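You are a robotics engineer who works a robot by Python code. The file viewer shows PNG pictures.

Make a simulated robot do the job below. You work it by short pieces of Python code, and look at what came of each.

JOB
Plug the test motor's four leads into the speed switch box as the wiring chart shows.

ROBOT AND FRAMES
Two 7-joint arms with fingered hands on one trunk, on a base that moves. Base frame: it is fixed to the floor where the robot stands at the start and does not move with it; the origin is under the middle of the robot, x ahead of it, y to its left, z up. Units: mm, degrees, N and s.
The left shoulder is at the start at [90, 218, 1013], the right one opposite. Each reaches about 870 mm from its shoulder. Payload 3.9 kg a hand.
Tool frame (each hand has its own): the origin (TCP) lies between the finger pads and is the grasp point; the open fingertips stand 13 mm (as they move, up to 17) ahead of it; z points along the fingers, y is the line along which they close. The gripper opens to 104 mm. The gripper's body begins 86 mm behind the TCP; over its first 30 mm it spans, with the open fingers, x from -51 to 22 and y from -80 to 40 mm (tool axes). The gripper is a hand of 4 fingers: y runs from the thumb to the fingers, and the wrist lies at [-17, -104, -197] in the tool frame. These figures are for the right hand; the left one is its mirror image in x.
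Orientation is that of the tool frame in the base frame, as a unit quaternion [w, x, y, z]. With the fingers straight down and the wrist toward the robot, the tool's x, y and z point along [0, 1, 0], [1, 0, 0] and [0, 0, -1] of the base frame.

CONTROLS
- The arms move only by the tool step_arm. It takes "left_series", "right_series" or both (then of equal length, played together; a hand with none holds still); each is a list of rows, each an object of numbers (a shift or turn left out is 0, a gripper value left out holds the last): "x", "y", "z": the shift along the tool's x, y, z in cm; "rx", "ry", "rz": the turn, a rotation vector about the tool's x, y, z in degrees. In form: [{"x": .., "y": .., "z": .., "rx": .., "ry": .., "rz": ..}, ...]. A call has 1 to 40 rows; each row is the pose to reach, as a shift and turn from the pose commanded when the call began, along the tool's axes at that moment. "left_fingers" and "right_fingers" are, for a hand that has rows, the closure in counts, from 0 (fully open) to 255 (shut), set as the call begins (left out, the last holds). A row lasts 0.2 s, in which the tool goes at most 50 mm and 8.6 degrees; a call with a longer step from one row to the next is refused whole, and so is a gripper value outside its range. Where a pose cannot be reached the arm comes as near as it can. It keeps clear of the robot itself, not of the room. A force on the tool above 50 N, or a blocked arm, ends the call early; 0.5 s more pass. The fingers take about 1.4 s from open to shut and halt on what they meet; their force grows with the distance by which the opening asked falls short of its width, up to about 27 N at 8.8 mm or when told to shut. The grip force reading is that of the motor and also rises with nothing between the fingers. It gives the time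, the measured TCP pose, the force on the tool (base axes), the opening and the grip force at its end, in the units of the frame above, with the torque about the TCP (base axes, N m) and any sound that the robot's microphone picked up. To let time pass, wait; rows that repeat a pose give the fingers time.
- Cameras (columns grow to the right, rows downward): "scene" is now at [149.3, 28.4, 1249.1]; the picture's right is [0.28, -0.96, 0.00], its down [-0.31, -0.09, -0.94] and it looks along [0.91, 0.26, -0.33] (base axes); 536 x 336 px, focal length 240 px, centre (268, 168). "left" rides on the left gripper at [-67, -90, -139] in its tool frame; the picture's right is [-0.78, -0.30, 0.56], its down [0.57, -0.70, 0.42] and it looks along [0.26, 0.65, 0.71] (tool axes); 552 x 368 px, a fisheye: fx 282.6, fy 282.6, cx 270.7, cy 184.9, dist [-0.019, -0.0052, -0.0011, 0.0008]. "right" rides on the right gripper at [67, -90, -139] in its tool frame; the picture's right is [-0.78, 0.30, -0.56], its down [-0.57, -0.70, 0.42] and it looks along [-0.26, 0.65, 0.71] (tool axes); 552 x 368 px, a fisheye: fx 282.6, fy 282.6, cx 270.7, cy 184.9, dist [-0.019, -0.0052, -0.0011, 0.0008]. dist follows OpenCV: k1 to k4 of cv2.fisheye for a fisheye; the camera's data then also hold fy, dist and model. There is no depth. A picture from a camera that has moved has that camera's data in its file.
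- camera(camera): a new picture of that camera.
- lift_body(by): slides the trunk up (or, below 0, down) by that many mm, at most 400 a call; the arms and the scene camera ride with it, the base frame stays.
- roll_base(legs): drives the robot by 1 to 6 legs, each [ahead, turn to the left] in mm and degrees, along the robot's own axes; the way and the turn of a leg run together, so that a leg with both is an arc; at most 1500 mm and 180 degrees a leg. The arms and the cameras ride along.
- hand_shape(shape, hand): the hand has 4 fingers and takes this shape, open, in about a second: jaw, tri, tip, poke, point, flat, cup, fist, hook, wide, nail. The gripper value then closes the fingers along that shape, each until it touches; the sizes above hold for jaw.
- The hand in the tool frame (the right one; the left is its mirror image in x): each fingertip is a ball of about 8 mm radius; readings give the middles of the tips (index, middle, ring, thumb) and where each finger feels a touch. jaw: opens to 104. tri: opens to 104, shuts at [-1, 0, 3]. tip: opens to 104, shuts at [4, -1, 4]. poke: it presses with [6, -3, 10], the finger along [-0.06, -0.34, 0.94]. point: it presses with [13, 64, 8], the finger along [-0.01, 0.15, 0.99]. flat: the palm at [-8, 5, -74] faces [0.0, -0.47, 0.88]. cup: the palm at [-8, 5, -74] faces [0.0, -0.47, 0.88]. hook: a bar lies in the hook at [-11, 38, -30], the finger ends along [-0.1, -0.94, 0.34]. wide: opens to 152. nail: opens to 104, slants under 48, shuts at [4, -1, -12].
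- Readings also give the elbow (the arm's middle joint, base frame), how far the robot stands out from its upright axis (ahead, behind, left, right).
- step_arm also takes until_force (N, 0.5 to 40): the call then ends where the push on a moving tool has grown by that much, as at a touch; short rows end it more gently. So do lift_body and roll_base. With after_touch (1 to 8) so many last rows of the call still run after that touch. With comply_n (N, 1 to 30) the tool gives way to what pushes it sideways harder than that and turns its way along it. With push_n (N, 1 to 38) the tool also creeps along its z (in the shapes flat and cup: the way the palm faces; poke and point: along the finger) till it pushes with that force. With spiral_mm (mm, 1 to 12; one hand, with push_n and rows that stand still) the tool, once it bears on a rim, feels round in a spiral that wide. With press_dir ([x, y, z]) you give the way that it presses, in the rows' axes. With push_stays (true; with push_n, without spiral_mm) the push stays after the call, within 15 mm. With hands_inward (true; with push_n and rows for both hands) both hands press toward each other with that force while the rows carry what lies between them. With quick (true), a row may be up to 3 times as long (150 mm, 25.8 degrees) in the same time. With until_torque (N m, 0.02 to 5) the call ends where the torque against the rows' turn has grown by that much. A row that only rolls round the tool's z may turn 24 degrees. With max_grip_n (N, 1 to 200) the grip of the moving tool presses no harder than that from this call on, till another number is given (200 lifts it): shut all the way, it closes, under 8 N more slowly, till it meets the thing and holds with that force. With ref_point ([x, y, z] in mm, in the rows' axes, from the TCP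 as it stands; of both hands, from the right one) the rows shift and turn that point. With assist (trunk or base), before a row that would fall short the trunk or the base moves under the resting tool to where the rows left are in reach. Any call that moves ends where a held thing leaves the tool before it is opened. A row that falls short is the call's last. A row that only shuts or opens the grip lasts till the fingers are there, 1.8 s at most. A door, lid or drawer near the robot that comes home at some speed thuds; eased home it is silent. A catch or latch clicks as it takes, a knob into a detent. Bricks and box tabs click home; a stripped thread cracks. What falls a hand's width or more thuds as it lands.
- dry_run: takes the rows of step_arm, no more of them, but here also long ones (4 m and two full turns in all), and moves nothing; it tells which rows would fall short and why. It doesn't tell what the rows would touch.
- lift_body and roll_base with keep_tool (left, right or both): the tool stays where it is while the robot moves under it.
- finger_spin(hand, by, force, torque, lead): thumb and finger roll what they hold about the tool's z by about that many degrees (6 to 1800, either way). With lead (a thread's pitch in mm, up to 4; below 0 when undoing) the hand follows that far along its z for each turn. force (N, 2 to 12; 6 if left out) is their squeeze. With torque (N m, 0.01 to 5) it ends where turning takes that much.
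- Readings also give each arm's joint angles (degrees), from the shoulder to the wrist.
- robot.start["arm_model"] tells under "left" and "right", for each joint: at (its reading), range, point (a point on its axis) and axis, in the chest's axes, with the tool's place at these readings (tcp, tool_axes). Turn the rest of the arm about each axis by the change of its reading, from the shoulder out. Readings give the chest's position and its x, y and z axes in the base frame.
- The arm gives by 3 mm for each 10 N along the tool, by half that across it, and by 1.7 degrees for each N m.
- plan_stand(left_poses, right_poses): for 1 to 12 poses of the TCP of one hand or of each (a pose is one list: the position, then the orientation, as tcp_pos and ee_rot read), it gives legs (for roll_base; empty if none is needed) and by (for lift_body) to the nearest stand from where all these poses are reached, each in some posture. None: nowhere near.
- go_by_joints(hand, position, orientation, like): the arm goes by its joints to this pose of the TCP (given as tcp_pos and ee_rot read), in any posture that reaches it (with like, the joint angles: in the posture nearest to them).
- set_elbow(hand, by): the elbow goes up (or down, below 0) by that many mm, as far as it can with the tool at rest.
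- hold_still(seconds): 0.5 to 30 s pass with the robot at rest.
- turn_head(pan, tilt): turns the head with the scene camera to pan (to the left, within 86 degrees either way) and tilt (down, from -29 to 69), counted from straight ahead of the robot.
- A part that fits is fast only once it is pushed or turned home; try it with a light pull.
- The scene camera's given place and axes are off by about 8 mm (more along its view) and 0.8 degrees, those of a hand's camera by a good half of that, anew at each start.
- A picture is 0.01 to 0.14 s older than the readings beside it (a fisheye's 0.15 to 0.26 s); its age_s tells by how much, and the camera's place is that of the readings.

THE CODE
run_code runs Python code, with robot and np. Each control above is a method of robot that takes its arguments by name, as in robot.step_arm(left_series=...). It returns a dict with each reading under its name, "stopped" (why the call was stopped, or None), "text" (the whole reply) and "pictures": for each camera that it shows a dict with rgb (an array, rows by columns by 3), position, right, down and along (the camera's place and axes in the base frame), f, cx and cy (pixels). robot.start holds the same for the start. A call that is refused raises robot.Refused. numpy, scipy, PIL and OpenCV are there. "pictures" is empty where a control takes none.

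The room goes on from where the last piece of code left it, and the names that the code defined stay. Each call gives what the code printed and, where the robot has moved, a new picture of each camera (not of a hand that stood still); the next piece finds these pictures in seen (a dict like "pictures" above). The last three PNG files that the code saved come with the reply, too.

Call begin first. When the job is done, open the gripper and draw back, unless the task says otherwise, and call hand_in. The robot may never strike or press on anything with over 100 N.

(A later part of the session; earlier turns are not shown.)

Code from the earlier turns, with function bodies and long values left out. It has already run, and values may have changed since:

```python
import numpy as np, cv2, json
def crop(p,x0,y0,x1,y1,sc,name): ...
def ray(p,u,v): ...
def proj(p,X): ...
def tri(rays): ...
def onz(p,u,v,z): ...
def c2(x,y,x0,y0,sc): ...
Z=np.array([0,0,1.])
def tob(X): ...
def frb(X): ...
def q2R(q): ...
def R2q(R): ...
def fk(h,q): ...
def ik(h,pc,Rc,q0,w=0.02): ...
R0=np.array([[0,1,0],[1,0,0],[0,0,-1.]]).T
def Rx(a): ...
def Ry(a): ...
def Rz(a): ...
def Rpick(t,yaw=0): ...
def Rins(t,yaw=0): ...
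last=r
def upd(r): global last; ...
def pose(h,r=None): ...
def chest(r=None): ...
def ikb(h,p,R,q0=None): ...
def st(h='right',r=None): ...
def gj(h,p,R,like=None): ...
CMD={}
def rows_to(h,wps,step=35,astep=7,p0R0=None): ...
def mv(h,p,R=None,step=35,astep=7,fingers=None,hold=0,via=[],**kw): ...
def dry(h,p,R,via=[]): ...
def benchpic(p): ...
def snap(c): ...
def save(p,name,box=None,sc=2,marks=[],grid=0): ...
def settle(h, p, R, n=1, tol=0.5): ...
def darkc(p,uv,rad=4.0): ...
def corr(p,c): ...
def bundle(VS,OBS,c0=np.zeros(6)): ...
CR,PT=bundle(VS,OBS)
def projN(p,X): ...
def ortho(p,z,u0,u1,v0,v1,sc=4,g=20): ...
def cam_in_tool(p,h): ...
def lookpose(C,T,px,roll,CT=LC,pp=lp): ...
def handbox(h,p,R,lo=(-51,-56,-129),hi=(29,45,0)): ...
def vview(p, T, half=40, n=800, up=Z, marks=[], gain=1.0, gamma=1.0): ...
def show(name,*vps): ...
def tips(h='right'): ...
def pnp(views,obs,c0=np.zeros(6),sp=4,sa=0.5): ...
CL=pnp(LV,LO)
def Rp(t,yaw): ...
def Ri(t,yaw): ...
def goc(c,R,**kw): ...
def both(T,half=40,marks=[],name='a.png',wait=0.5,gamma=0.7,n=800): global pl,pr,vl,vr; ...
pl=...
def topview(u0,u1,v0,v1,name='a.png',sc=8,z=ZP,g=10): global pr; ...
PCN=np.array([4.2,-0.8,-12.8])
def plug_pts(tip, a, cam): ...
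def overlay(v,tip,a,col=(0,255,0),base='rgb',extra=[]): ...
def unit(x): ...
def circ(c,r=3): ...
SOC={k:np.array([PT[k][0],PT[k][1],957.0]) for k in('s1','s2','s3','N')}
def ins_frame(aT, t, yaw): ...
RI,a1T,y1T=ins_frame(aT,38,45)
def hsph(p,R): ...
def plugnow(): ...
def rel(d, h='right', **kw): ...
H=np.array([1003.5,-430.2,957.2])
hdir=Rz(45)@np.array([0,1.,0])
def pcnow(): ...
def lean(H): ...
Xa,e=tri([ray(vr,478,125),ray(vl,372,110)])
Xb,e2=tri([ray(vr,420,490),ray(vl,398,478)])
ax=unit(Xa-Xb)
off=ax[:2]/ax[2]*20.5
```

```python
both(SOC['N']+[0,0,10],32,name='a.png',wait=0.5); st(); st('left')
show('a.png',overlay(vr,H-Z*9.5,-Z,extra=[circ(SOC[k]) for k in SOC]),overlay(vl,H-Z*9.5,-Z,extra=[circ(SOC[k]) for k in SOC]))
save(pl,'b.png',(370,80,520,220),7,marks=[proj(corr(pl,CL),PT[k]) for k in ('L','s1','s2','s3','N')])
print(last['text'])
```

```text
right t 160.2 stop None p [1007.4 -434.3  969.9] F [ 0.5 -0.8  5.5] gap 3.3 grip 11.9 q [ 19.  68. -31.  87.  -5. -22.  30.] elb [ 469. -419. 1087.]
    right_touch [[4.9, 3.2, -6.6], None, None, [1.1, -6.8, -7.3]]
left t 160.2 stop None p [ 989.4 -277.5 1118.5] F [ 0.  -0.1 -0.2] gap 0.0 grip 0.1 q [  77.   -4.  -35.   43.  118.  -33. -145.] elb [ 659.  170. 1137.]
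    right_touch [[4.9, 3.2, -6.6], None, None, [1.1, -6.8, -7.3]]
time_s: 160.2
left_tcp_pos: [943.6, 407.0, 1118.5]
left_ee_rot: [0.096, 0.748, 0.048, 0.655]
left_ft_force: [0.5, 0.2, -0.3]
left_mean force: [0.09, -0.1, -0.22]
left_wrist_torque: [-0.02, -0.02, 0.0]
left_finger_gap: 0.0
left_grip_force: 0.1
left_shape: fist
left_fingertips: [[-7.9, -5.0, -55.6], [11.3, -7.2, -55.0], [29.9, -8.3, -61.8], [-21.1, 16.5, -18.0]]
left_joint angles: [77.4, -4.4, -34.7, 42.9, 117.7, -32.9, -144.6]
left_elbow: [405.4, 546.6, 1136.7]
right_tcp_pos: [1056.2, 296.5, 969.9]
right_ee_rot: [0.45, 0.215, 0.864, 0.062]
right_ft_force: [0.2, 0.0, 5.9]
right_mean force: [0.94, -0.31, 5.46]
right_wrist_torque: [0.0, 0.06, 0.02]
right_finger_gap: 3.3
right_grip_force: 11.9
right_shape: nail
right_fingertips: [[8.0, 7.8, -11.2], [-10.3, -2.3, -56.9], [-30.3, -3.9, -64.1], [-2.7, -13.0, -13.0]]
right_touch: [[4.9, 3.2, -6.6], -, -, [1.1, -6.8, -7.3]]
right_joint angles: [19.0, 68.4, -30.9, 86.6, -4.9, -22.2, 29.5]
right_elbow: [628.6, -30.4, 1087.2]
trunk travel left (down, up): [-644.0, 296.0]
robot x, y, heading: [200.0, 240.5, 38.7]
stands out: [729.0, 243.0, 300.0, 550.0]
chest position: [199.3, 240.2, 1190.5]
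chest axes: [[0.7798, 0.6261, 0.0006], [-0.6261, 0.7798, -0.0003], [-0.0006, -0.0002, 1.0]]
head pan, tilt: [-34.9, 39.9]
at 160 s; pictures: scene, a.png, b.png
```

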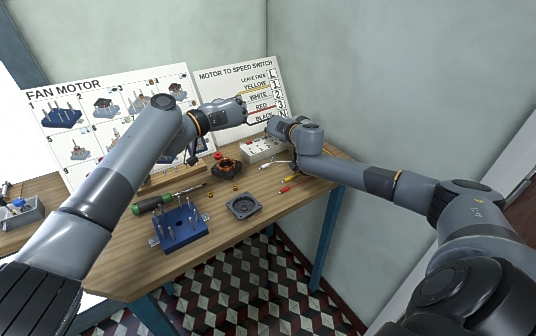

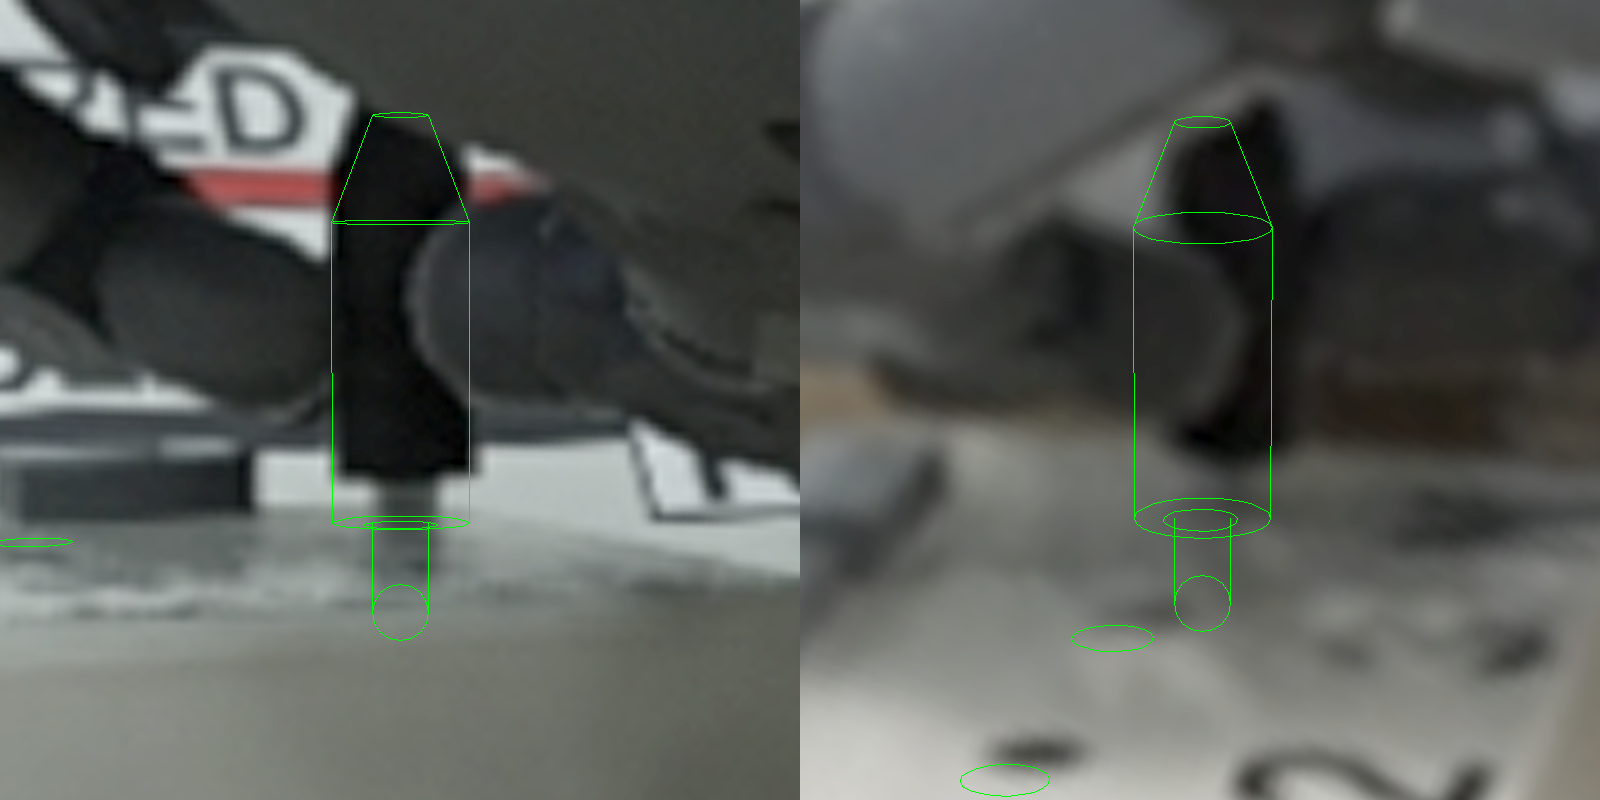

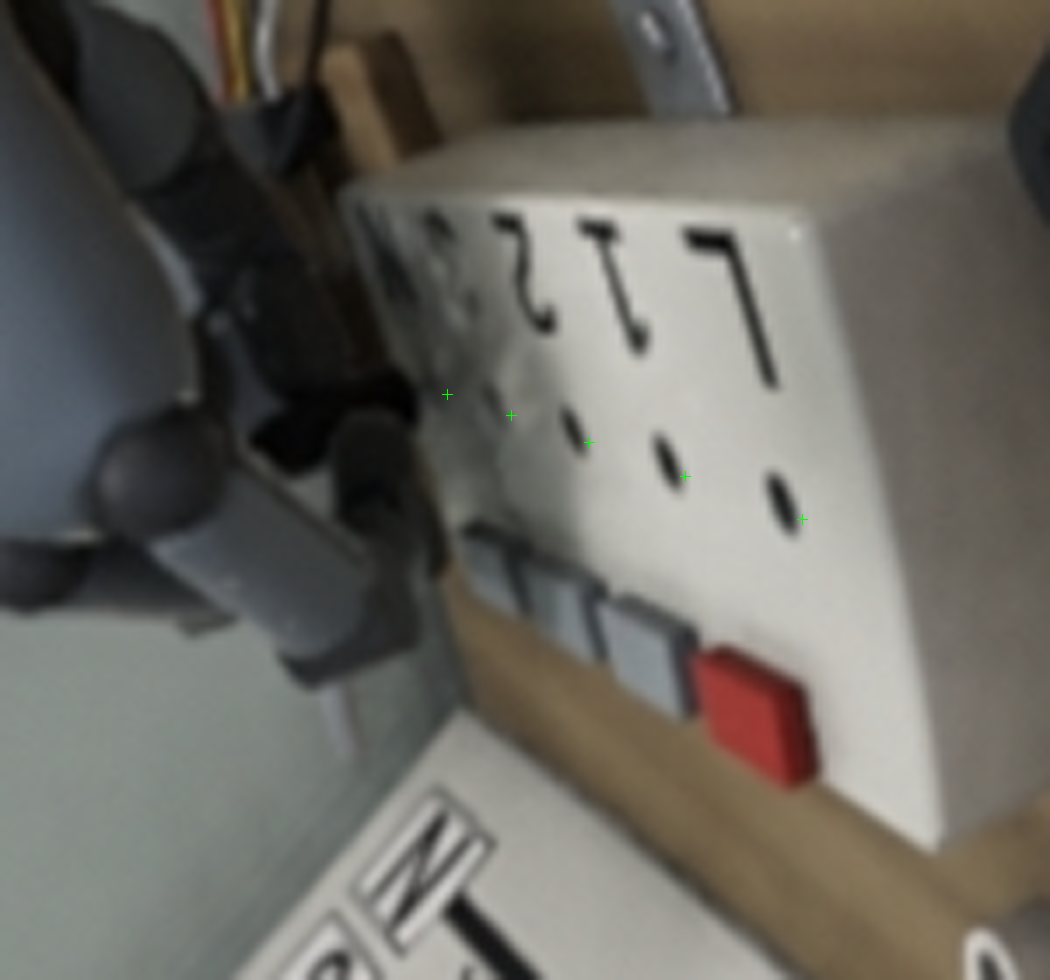

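```python
def snd():
    for l in last['text'].split('\n'):
        if any(w in l for w in('sound','heard','click','thud','mic')): print('SOUND',l)
for i in range(3):
    rel([0,0,-2],step=0.7,hold=2); st(); snd()
    if tob(last['right_mean force'])[2]>11: break
both(SOC['N']+[0,0,10],32,name='a.png',wait=0.5); st(); print(last['right_fingertips'])
```

```text
right t 161.3 stop None p [1008.4 -434.4  968.9] F [ 0.5 -0.7  7. ] gap 3.3 grip 11.6 q [ 19.  68. -31.  86.  -5. -22.  30.] elb [ 468. -417. 1087.]
    right_touch [[5.2, 2.6, -7.5], None, None, [1.1, -6.7, -6.9]]
right t 162.4 stop None p [1007.8 -435.2  967.8] F [ 0.9 -0.9  8.8] gap 3.1 grip 11.8 q [ 19.  68. -31.  86.  -6. -22.  30.] elb [ 469. -420. 1086.]
    right_touch [[3.9, 2.5, -7.9], None, None, [0.9, -6.9, -7.3]]
right t 163.5 stop None p [1008.1 -433.1  966.9] F [ 0.1 -1.3 10.5] gap 3.1 grip 11.7 q [ 19.  68. -31.  86.  -6. -22.  29.] elb [ 469. -420. 1088.]
    right_touch [[3.7, 3.6, -7.4], None, None, [0.3, -6.7, -7.6]]
right t 164.0 stop None p [1008.1 -433.1  966.9] F [ 0.2 -1.5 10.2] gap 3.1 grip 11.8 q [ 19.  68. -31.  86.  -6. -22.  29.] elb [ 469. -420. 1088.]
    right_touch [[4.2, 3.2, -7.0], None, None, [-0.3, -7.3, -6.3]]
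[[8.0, 7.8, -11.2], [-10.3, -2.3, -56.9], [-30.3, -3.9, -64.1], [-2.7, -11.5, -12.4]]
at 164 s; pictures: scene, a.png
```

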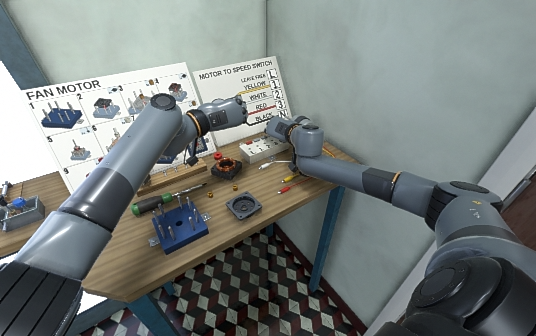

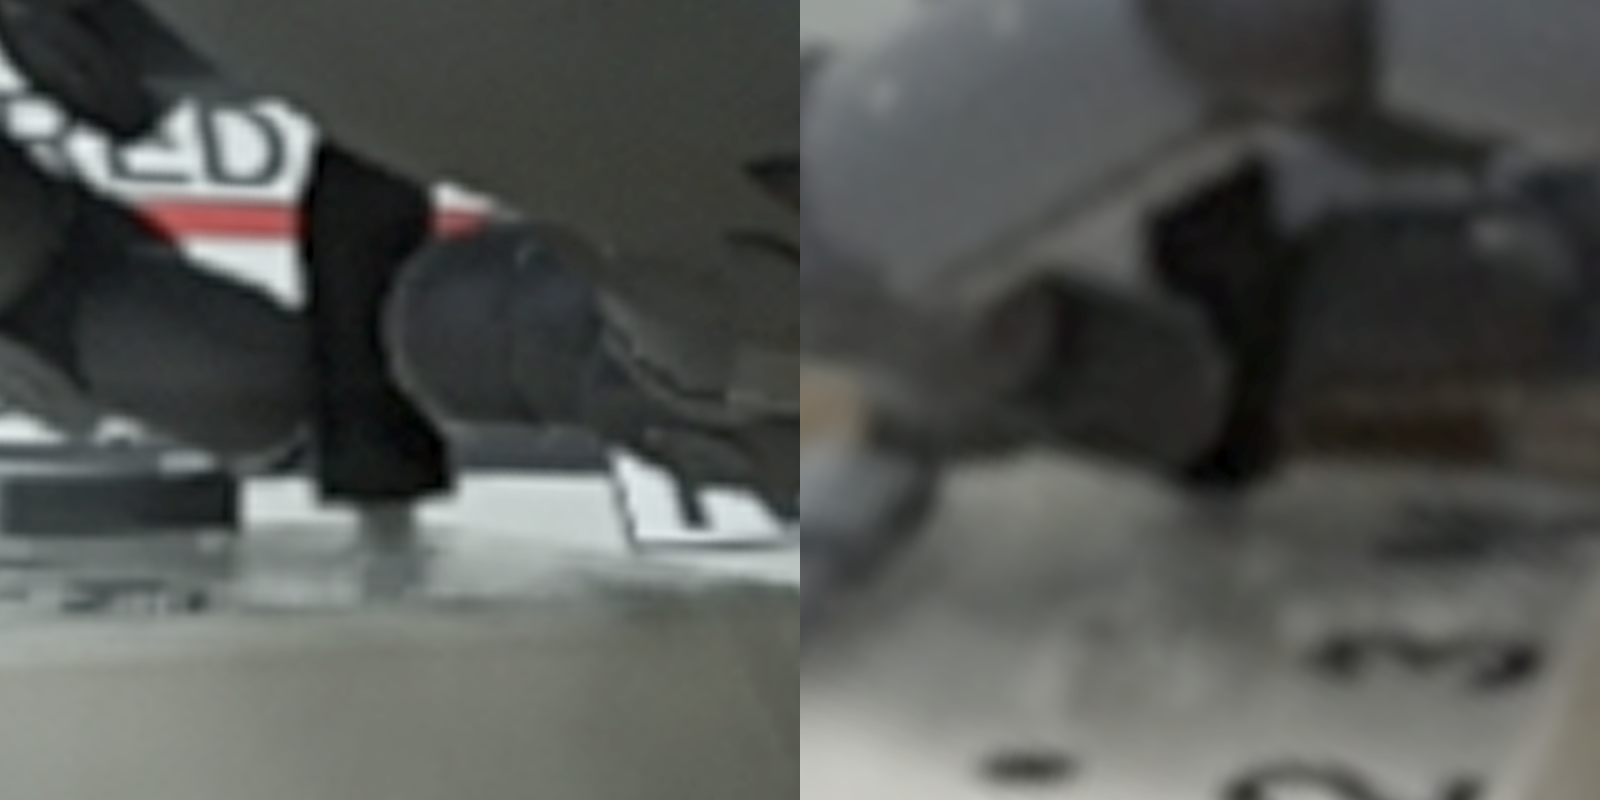

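```python
rel([0,0,5],step=1.0,hold=2); st()
f=tob(last['right_mean force'])
if f[2]>2.5: rel([0,0,f[2]/2.0],step=1.0,hold=2); st()
r=upd(robot.step_arm(right_series=[{}]*5,right_fingers=205)); st()
rel([0,0,8],step=4,hold=1); st()
both(SOC['N']+[0,0,15],32,name='a.png',wait=0.7,marks=list(tips()[[0,3]])); st(); print(tips()[[0,3]])
```

```text
right t 165.5 stop None p [1007.9 -433.4  967. ] F [ 1.6 -0.8  5.5] gap 2.8 grip 12.0 q [ 19.  68. -31.  86.  -5. -22.  30.] elb [ 469. -423. 1089.]
    right_touch [[5.0, 3.0, -6.9], None, None, [0.2, -7.4, -8.3]]
right t 166.6 stop None p [1008.  -433.4  968. ] F [0.7 0.  1.6] gap 2.9 grip 12.1 q [ 19.  68. -31.  86.  -5. -22.  29.] elb [ 466. -422. 1089.]
    right_touch [[5.3, 3.3, -7.4], None, None, [0.1, -7.2, -8.0]]
right t 168.4 stop None p [1008.  -433.2  967.8] F [-0.4  0.2  0.5] gap 20.7 grip 0.1 q [ 19.  68. -31.  86.  -5. -22.  29.] elb [ 472. -417. 1090.]
    right_touch [None, [-13.1, 5.7, -21.5], None, None]
right t 169.2 stop None p [1008.1 -434.2  975.4] F [-0.2  0.3  0.4] gap 20.7 grip 0.1 q [ 19.  69. -31.  87.  -4. -22.  29.] elb [ 469. -421. 1096.]
right t 169.9 stop None p [1008.1 -434.5  975.4] F [-0.1  0.2  0. ] gap 20.7 grip 0.0 q [ 19.  69. -31.  87.  -4. -22.  29.] elb [ 468. -423. 1095.]
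[[1015.2 -412.7  980.3]
 [ 985.5 -435.8  976.6]]
at 170 s; pictures: scene, right, a.png
```

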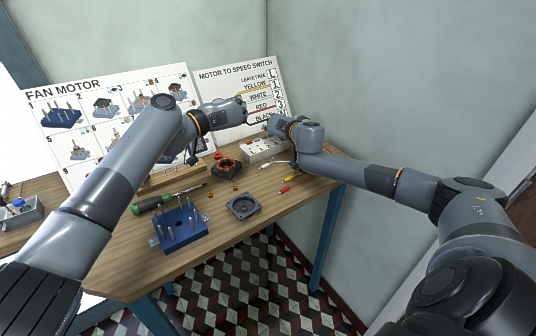

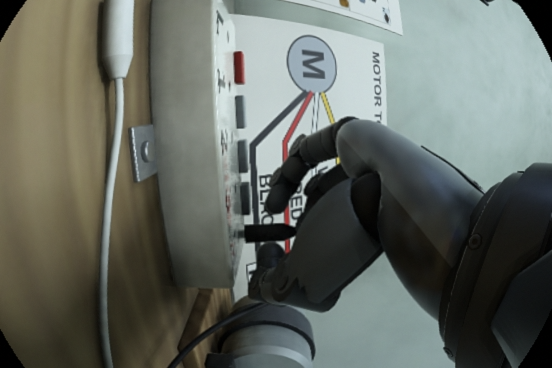

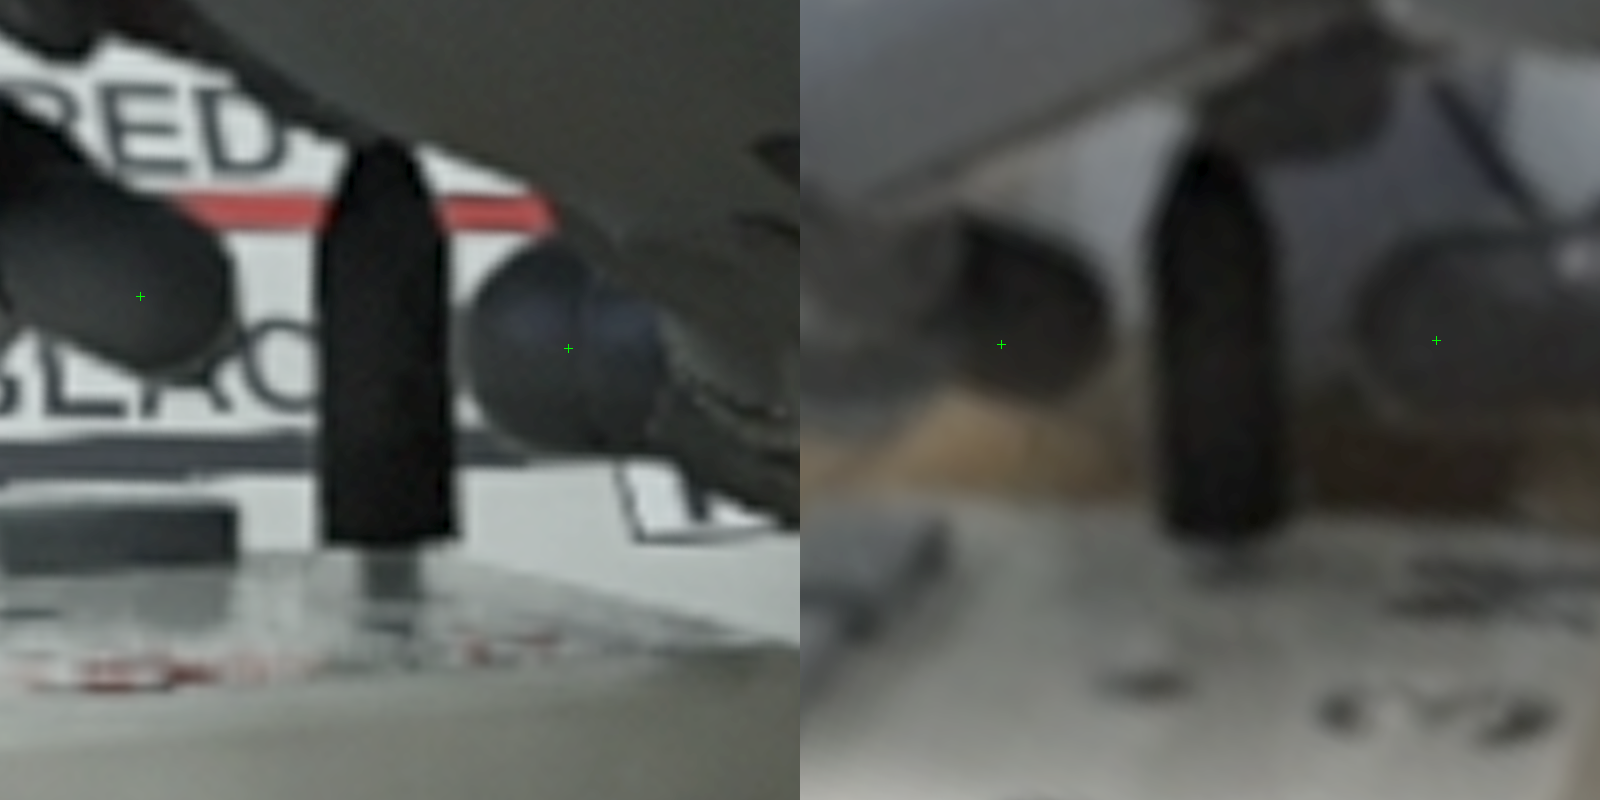

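```python
rel([3.4,-4.2,1.5],step=2,hold=2); st(); print(tips()[[0,3]])
r=upd(robot.step_arm(right_series=[{}]*7,right_fingers=255,max_grip_n=22)); st(); print(last['right_fingertips'])
both(SOC['N']+[0,0,15],32,name='a.png',wait=0.5,marks=list(tips()[[0,3]])); st()
```

```text
right t 171.0 stop None p [1012.3 -439.7  976.9] F [ 0.1  0.6 -0.6] gap 20.5 grip 0.1 q [ 20.  70. -32.  86.  -3. -22.  29.] elb [ 473. -423. 1092.]
[[1019.5 -417.8  981.8]
 [ 989.7 -440.9  978.2]]
right t 173.4 stop None p [1012.  -438.   977.4] F [-0.   1.2 -0.1] gap 4.7 grip 21.6 q [ 20.  69. -32.  86.  -3. -22.  29.] elb [ 473. -423. 1092.]
    right_touch [[5.7, 3.0, -12.4], None, None, [0.9, -7.9, -13.3]]
[[8.3, 6.3, -12.8], [-11.2, -2.2, -57.2], [-29.9, -5.8, -63.5], [-0.2, -12.3, -14.2]]
right t 173.9 stop None p [1012.  -438.1  977.4] F [-0.2  2.5  0.2] gap 4.7 grip 21.8 q [ 20.  69. -32.  86.  -3. -22.  29.] elb [ 473. -423. 1092.]
    right_touch [[6.7, 3.1, -12.0], None, None, [1.1, -8.3, -12.4]]
at 174 s; pictures: scene, right, a.png
```

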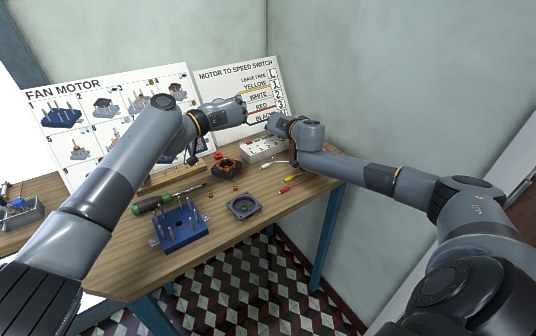

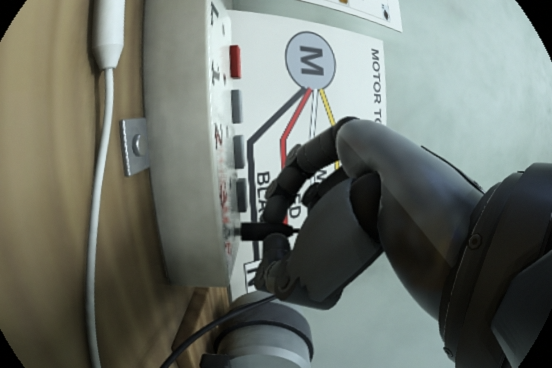

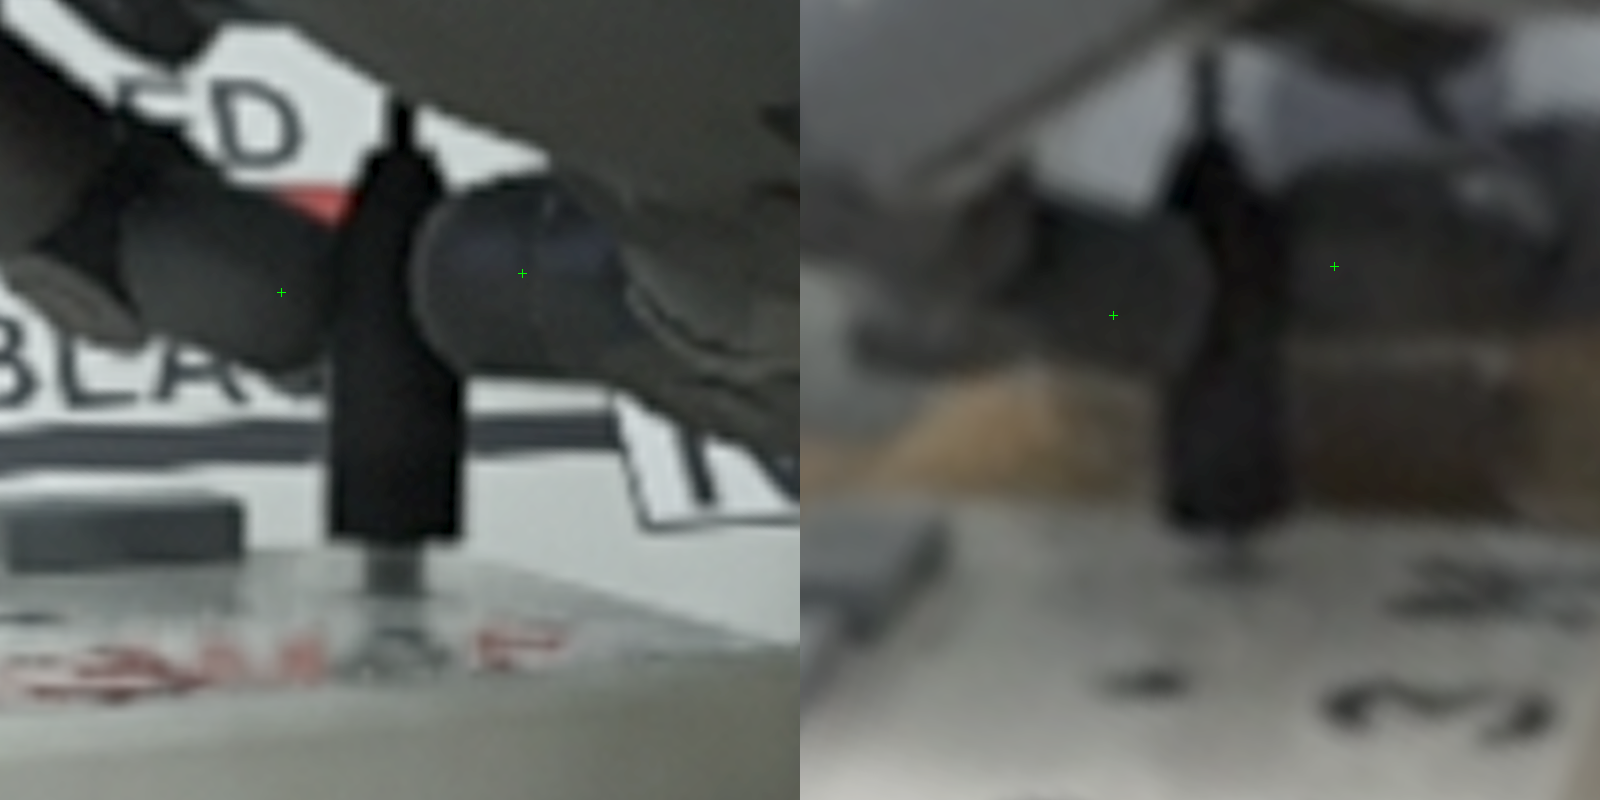

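```python
rel([0,1.2,-3],step=1,hold=2); st(); snd()
for i in range(8):
    f=tob(last['right_mean force'])
    if f[2]>17: break
    rel([np.clip(f[0]*0.3,-.5,.5),np.clip(f[1]*0.3,-.5,.5),-2],step=1,hold=2); st(); snd()
both(SOC['N']+[0,0,15],32,name='a.png',wait=0.5); st(); print(last['right_fingertips'])
```

```text
right t 175.2 stop None p [1012.  -437.6  976.5] F [0.7 1.1 3.3] gap 4.5 grip 21.7 q [ 20.  69. -32.  86.  -3. -22.  29.] elb [ 475. -422. 1092.]
    right_touch [[6.2, 2.6, -12.1], None, None, [1.4, -7.4, -12.5]]
right t 176.3 stop None p [1013.6 -437.3  976.1] F [1.5 0.8 5.1] gap 4.5 grip 22.5 q [ 20.  69. -32.  86.  -3. -22.  29.] elb [ 471. -420. 1094.]
    right_touch [[6.2, 3.3, -11.9], None, None, [0.8, -7.1, -12.1]]
right t 177.4 stop None p [1013.7 -436.8  975.7] F [1.3 0.1 6.7] gap 4.5 grip 22.2 q [ 20.  68. -32.  86.  -4. -22.  29.] elb [ 471. -421. 1091.]
    right_touch [[6.7, 2.8, -12.1], None, None, [0.4, -7.4, -12.3]]
right t 178.5 stop None p [1013.5 -436.9  974.8] F [1.1 0.6 9.2] gap 4.7 grip 21.8 q [ 20.  68. -31.  86.  -4. -22.  29.] elb [ 472. -419. 1092.]
    right_touch [[5.9, 3.3, -11.9], None, None, [0.4, -7.2, -12.4]]
right t 179.6 stop None p [1013.2 -436.5  974.5] F [ 1.9 -0.  11.8] gap 4.6 grip 21.7 q [ 20.  68. -31.  86.  -4. -22.  29.] elb [ 472. -419. 1089.]
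    right_touch [[4.9, 2.6, -11.2], None, None, [-0.2, -7.4, -11.8]]
right t 180.7 stop None p [1012.8 -437.   974. ] F [ 1.3  0.5 13.5] gap 4.7 grip 21.7 q [ 20.  68. -31.  85.  -4. -22.  28.] elb [ 472. -419. 1089.]
    right_touch [[5.0, 3.1, -11.9], None, None, [-0.3, -7.4, -12.3]]
right t 181.8 stop None p [1013.4 -437.3  971.5] F [-0.  -0.7 12.3] gap 4.8 grip 22.4 q [ 20.  67. -31.  85.  -5. -22.  29.] elb [ 470. -416. 1088.]
    right_touch [[5.7, 3.1, -10.7], None, None, [1.0, -8.0, -12.2]]
SOUND heard: snap
right t 182.9 stop None p [1013.4 -437.3  971.3] F [-0.1 -0.9 15.2] gap 4.9 grip 21.8 q [ 20.  67. -31.  85.  -5. -21.  28.] elb [ 475. -417. 1086.]
    right_touch [[5.6, 3.0, -11.4], None, None, [1.3, -7.8, -12.5]]
right t 184.0 stop None p [1013.4 -437.3  971. ] F [-0.4 -1.1 16.9] gap 4.9 grip 21.9 q [ 20.  67. -31.  85.  -5. -21.  28.] elb [ 473. -417. 1087.]
    right_touch [[5.8, 2.8, -11.5], None, None, [0.8, -7.2, -12.1]]
right t 184.5 stop None p [1013.4 -437.3  971. ] F [-0.4 -1.5 17.5] gap 4.9 grip 22.1 q [ 20.  67. -31.  85.  -5. -21.  28.] elb [ 473. -417. 1087.]
    right_touch [[5.9, 2.9, -11.4], None, None, [1.5, -6.6, -12.2]]
[[8.2, 6.9, -14.1], [-11.2, -2.2, -57.2], [-29.9, -5.8, -63.5], [-1.0, -12.3, -14.2]]
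at 185 s; pictures: scene, right, left, a.png
```

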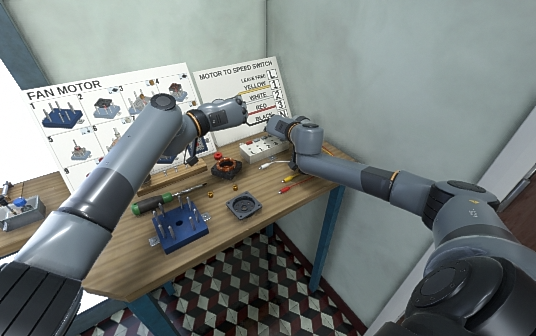

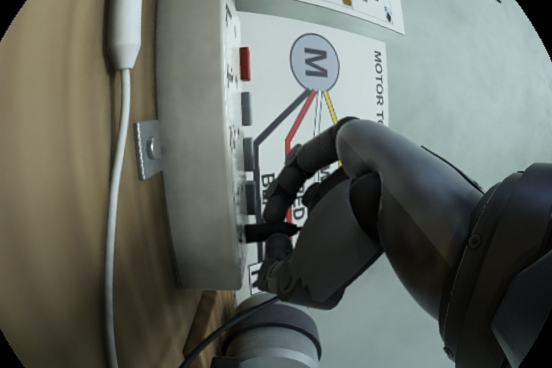

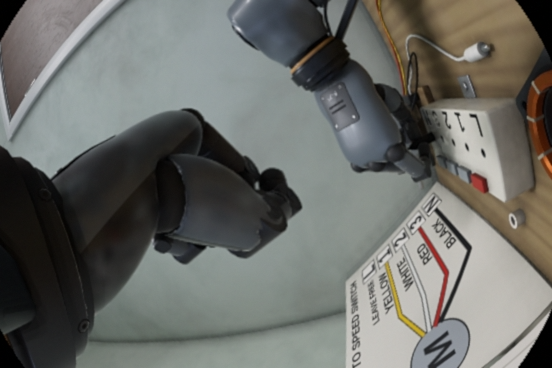

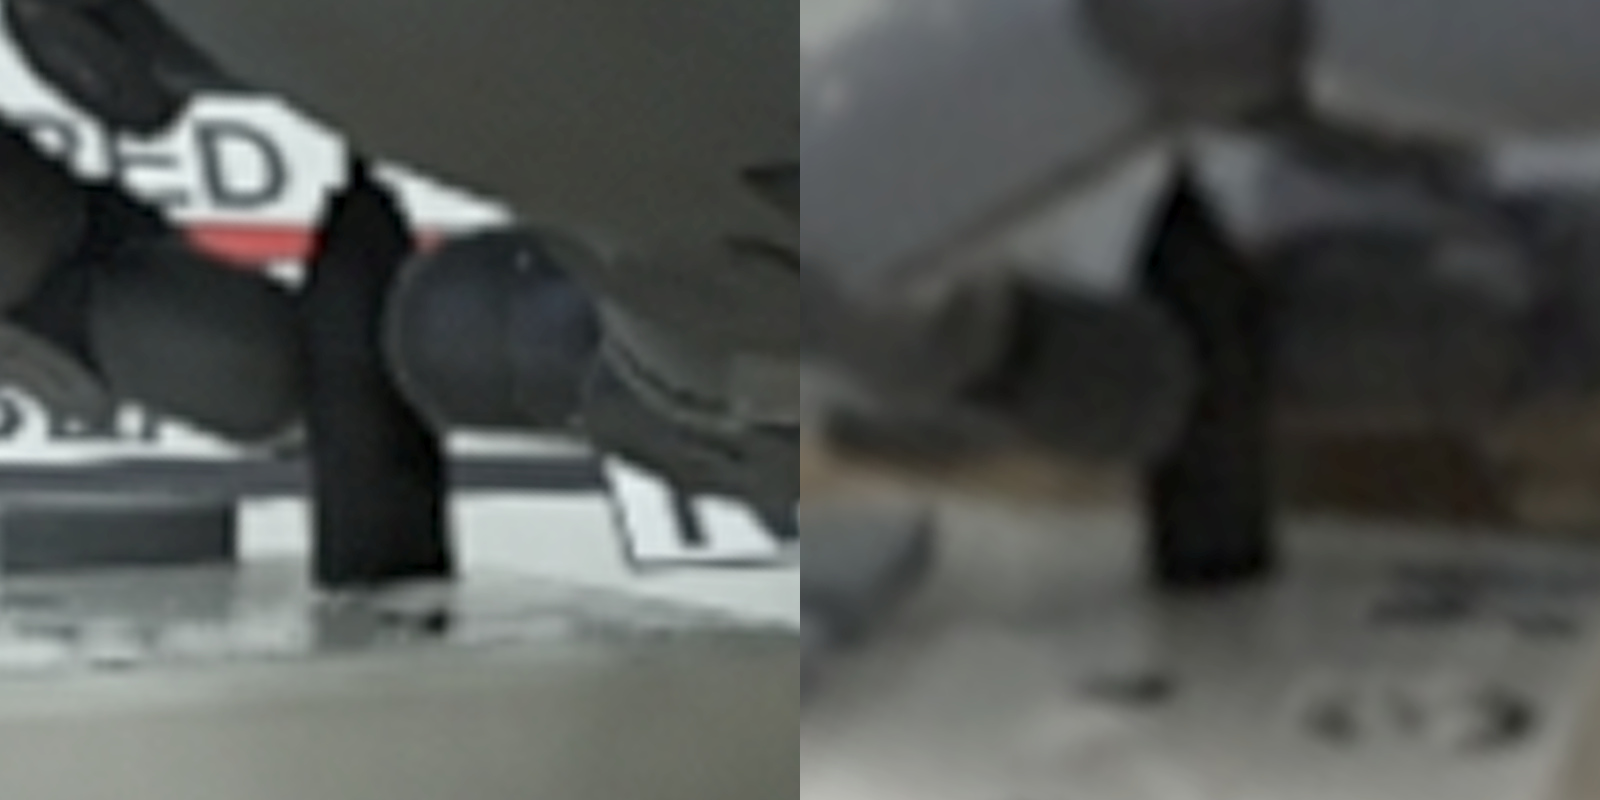

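```python
def unload(target=0.5,n=6):
    for i in range(n):
        f=tob(last.get('right_mean force',last['right_ft_force']))
        if f[2]<=target+0.8: break
        rel([np.clip(f[0]*0.3,-.5,.5),np.clip(f[1]*0.3,-.5,.5),min(8,(f[2]-target)*0.75)],step=2,hold=2); st(); snd()
unload(-3)
both(SOC['N']+[0,0,15],32,name='a.png',wait=0.5)
rel([0,0,-2],step=1,hold=2); st()
r=upd(robot.step_arm(right_series=[{}]*5,right_fingers=203)); st()
rel([hdir*14+[0,0,3],hdir*30+[0,0,25],hdir*50+[0,0,50]],step=8,hold=1); st()
both(SOC['N']+[0,0,15],50,name='b.png',wait=0.7)
```

```text
right t 186.0 stop None p [1012.7 -437.4  971.6] F [-0.2  1.6  6.3] gap 4.8 grip 21.6 q [ 20.  68. -31.  85.  -4. -21.  28.] elb [ 472. -417. 1089.]
    right_touch [[5.6, 3.6, -11.0], None, None, [0.5, -7.2, -12.4]]
right t 187.7 stop None p [1013.4 -437.8  972.2] F [-1.7  0.6  0.3] gap 4.8 grip 22.0 q [ 20.  69. -32.  86.  -3. -22.  28.] elb [ 470. -418. 1090.]
    right_touch [[5.1, 2.1, -11.6], None, None, [2.1, -7.7, -11.8]]
right t 188.8 stop None p [1012.8 -437.   975.2] F [-2.7  0.1 -0.1] gap 4.2 grip 22.5 q [ 20.  69. -32.  86.  -3. -22.  28.] elb [ 473. -421. 1093.]
    right_touch [[5.7, 1.7, -12.7], None, None, [2.0, -9.0, -12.1]]
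right t 190.1 stop None p [1013.3 -439.3  974.5] F [-1.6  1.  -1.4] gap 3.6 grip 22.7 q [ 20.  69. -32.  86.  -3. -22.  28.] elb [ 475. -420. 1096.]
    right_touch [[6.6, 2.3, -10.7], None, None, [1.6, -8.6, -11.2]]
right t 190.8 stop None p [1013.3 -439.2  975. ] F [-1.7  0.3 -3. ] gap 3.6 grip 22.0 q [ 20.  69. -32.  86.  -3. -22.  28.] elb [ 475. -420. 1096.]
    right_touch [[6.4, 2.4, -11.8], None, None, [2.7, -8.6, -11.0]]
right t 192.2 stop None p [1013.7 -438.2  974.9] F [-1.8 -0.2 -1.3] gap 3.5 grip 22.0 q [ 20.  69. -32.  86.  -3. -22.  28.] elb [ 473. -420. 1095.]
    right_touch [[6.3, 1.2, -12.3], None, None, [1.7, -9.7, -10.3]]
right t 194.2 stop None p [1012.1 -438.7  977.7] F [-0.4  0.1 -1.6] gap 21.7 grip 0.0 q [ 20.  69. -32.  86.  -2. -22.  28.] elb [ 470. -421. 1094.]
right t 196.9 stop None p [ 977.2 -402.9 1026. ] F [-0.4 -0.2  0.4] gap 21.7 grip 0.0 q [ 16.  80. -29. 102.   2. -31.  32.] elb [ 446. -441. 1138.]
at 198 s; pictures: scene, right, left, a.png, b.png
```

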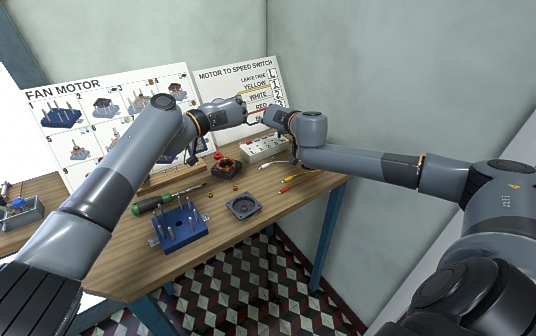

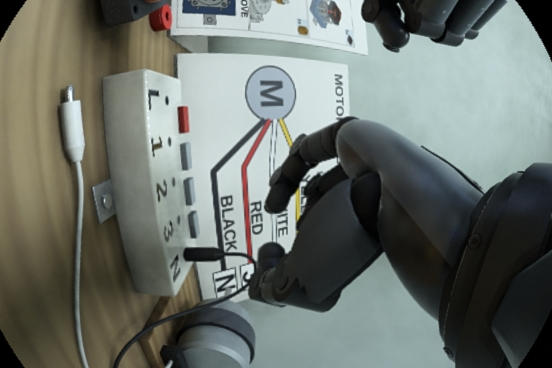

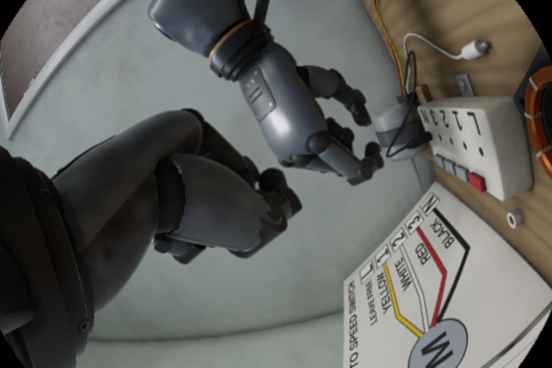

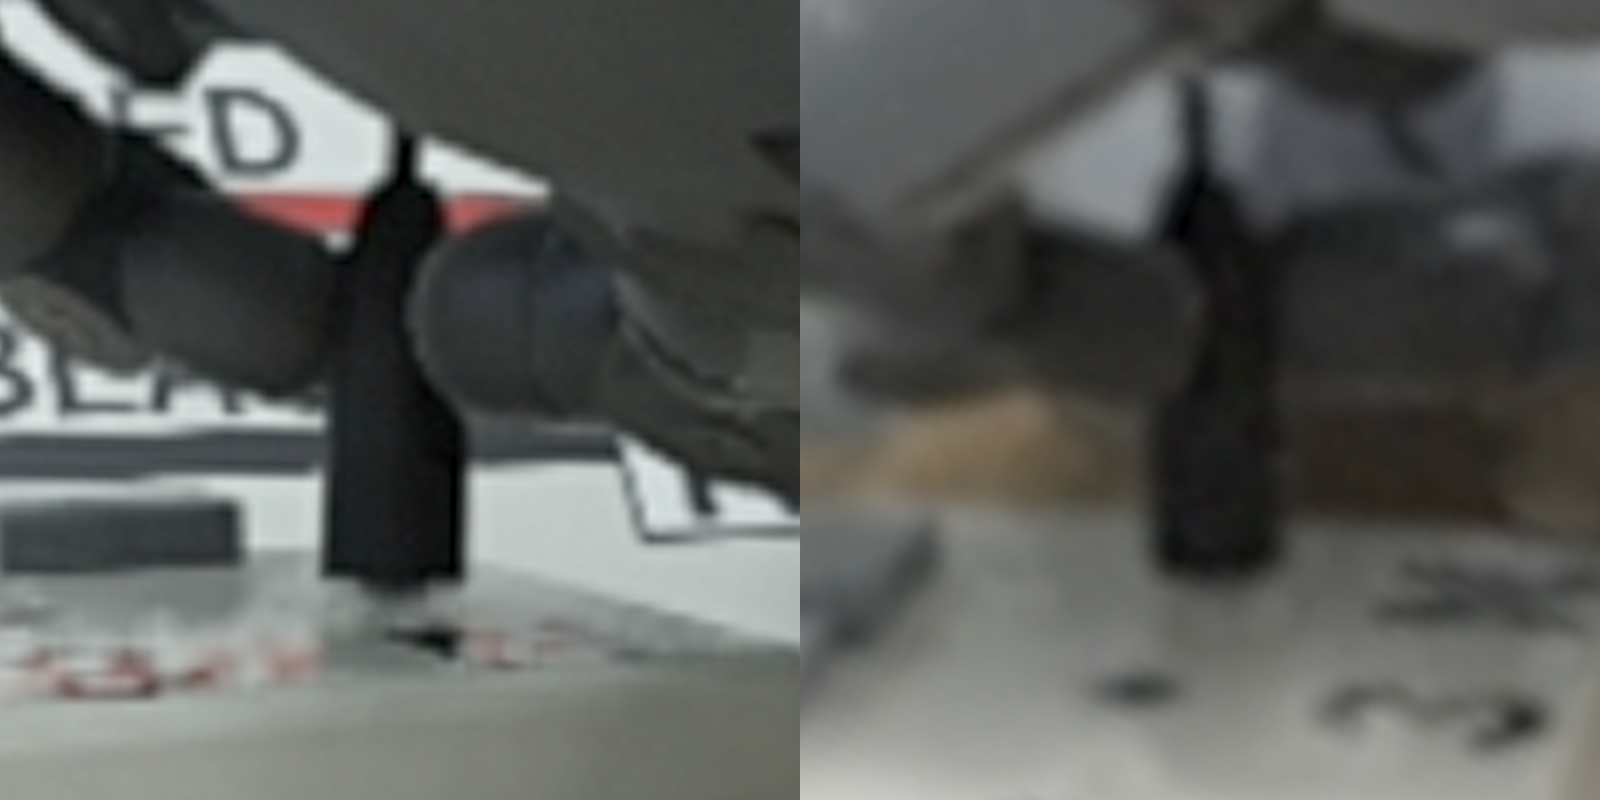

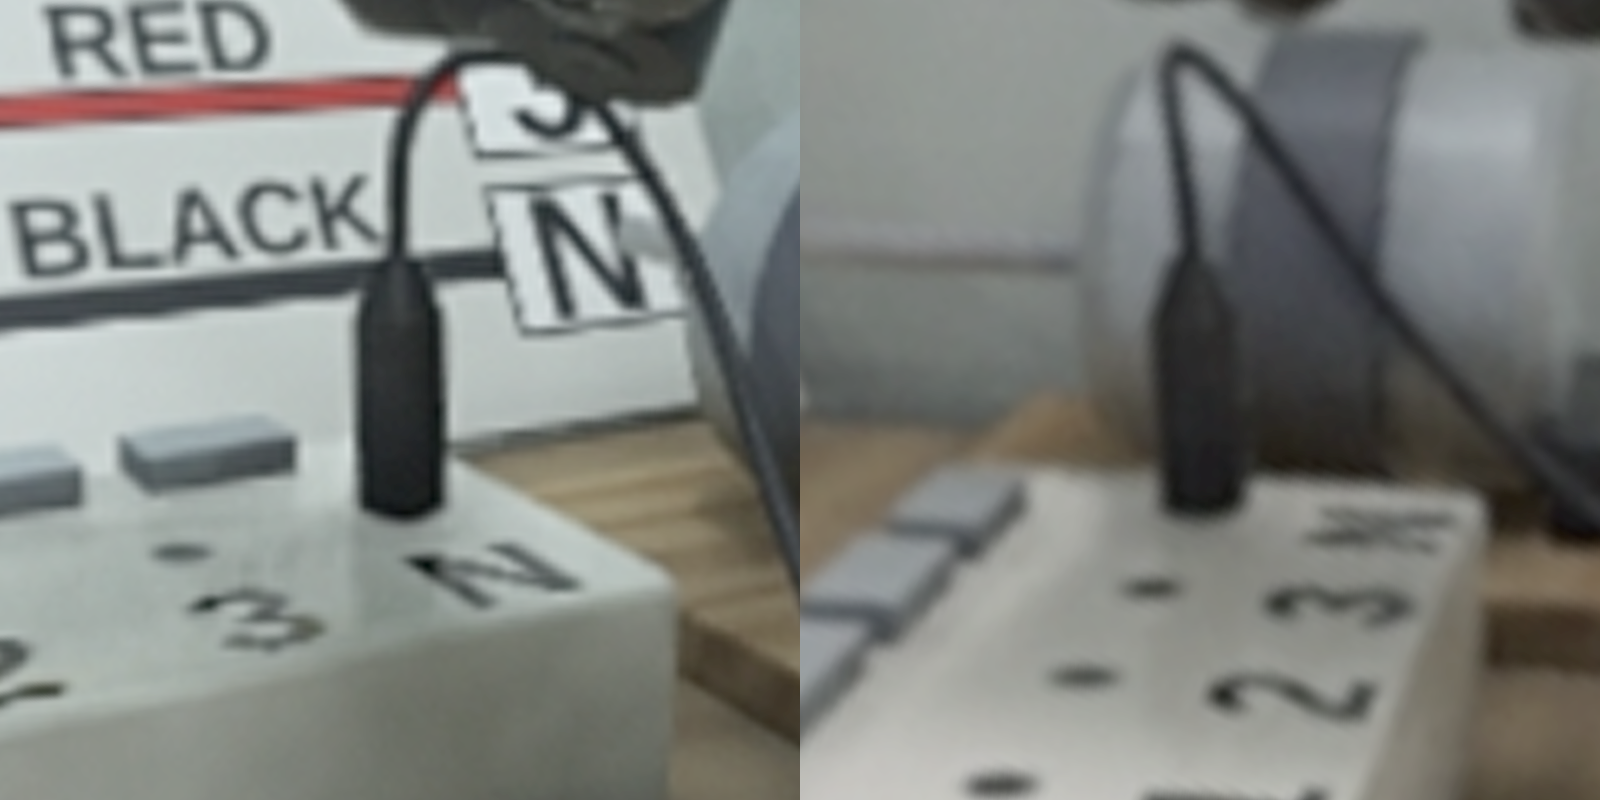

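```python
pL,RL=lookpose(np.array([925,-40,1070.]),[1004,-370,965],(440,150),105)
print(pL,ikb('left',pL,RL),handbox('left',pL,RL).min(0))
CMD.pop('left',None); mv('left',pL,RL,hold=1); st('left')
CMD.pop('right',None)
R=Rz(-10)@R0; p=np.array([815,-350,1000.])
print(ikb('right',p,R), ikb('right',np.array([810,-306,929])-R@PCN,R))
print(dry('right',p,R,via=[([900,-380,1050],RI)]))
```

```text
[ 985.8 -196.4 1135.2] (array([  63.7,    6.7,  -32. ,   68.9,  100.7,  -36. , -121.4]), np.float64(0.028373810742168954), np.float64(29.696732304441696), array([ 660.2,  244.1, 1085.1])) [ 857.3 -231.1 1092.5]
left t 198.9 stop None p [ 984.1 -195.3 1134.1] F [-0.1 -0.1 -0.5] gap 0.0 grip 0.0 q [  71.   15.  -45.   68.  123.  -28. -129.] elb [ 677.  269. 1126.]
(array([-14.9,  86.7,  10.9, 126.5,  59.2, -62.1,  48.1]), np.float64(0.025849355110099143), np.float64(17.549592781407924), array([ 373.3, -452.3, 1177.6])) (array([ -6.6,  88.8, -14.2, 128.2,  42.2, -53.2,  63.5]), np.float64(0.0248604055962852), np.float64(15.82456653715434), array([ 390.1, -452. , 1176.2]))
every row is in reach
right fingertips at the last pose, as now bent (base frame): [[863.0, 258.0, 1013.0], [856.0, 230.0, 1047.0], [861.0, 212.0, 1055.0], [836.0, 232.0, 1014.0]]
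at 199 s; pictures: scene, left
```

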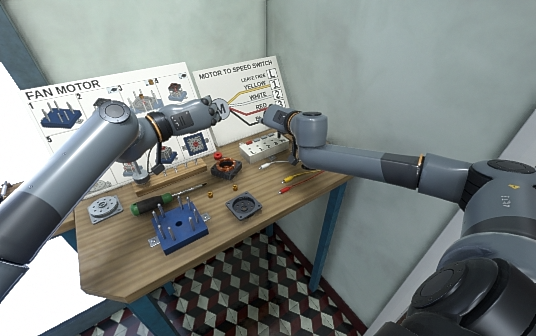

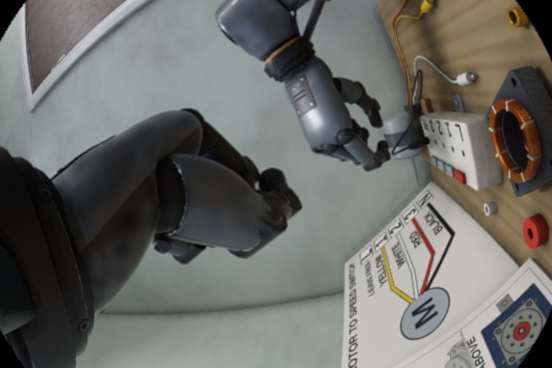

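```python
mv('right',[900,-380,1045],RI,hold=0)
mv('right',p,R,hold=2); settle('right',p,R,1); st()
topview(775,865,-380,-260,sc=8)
```

```text
right t 203.0 stop None p [ 814.4 -349.8  999.8] F [0.2 0.4 0.2] gap 21.7 grip 0.0 q [-21.  94.  15. 126.  62. -57.  52.] elb [ 374. -452. 1209.]
at 203 s; pictures: scene, right, a.png
```

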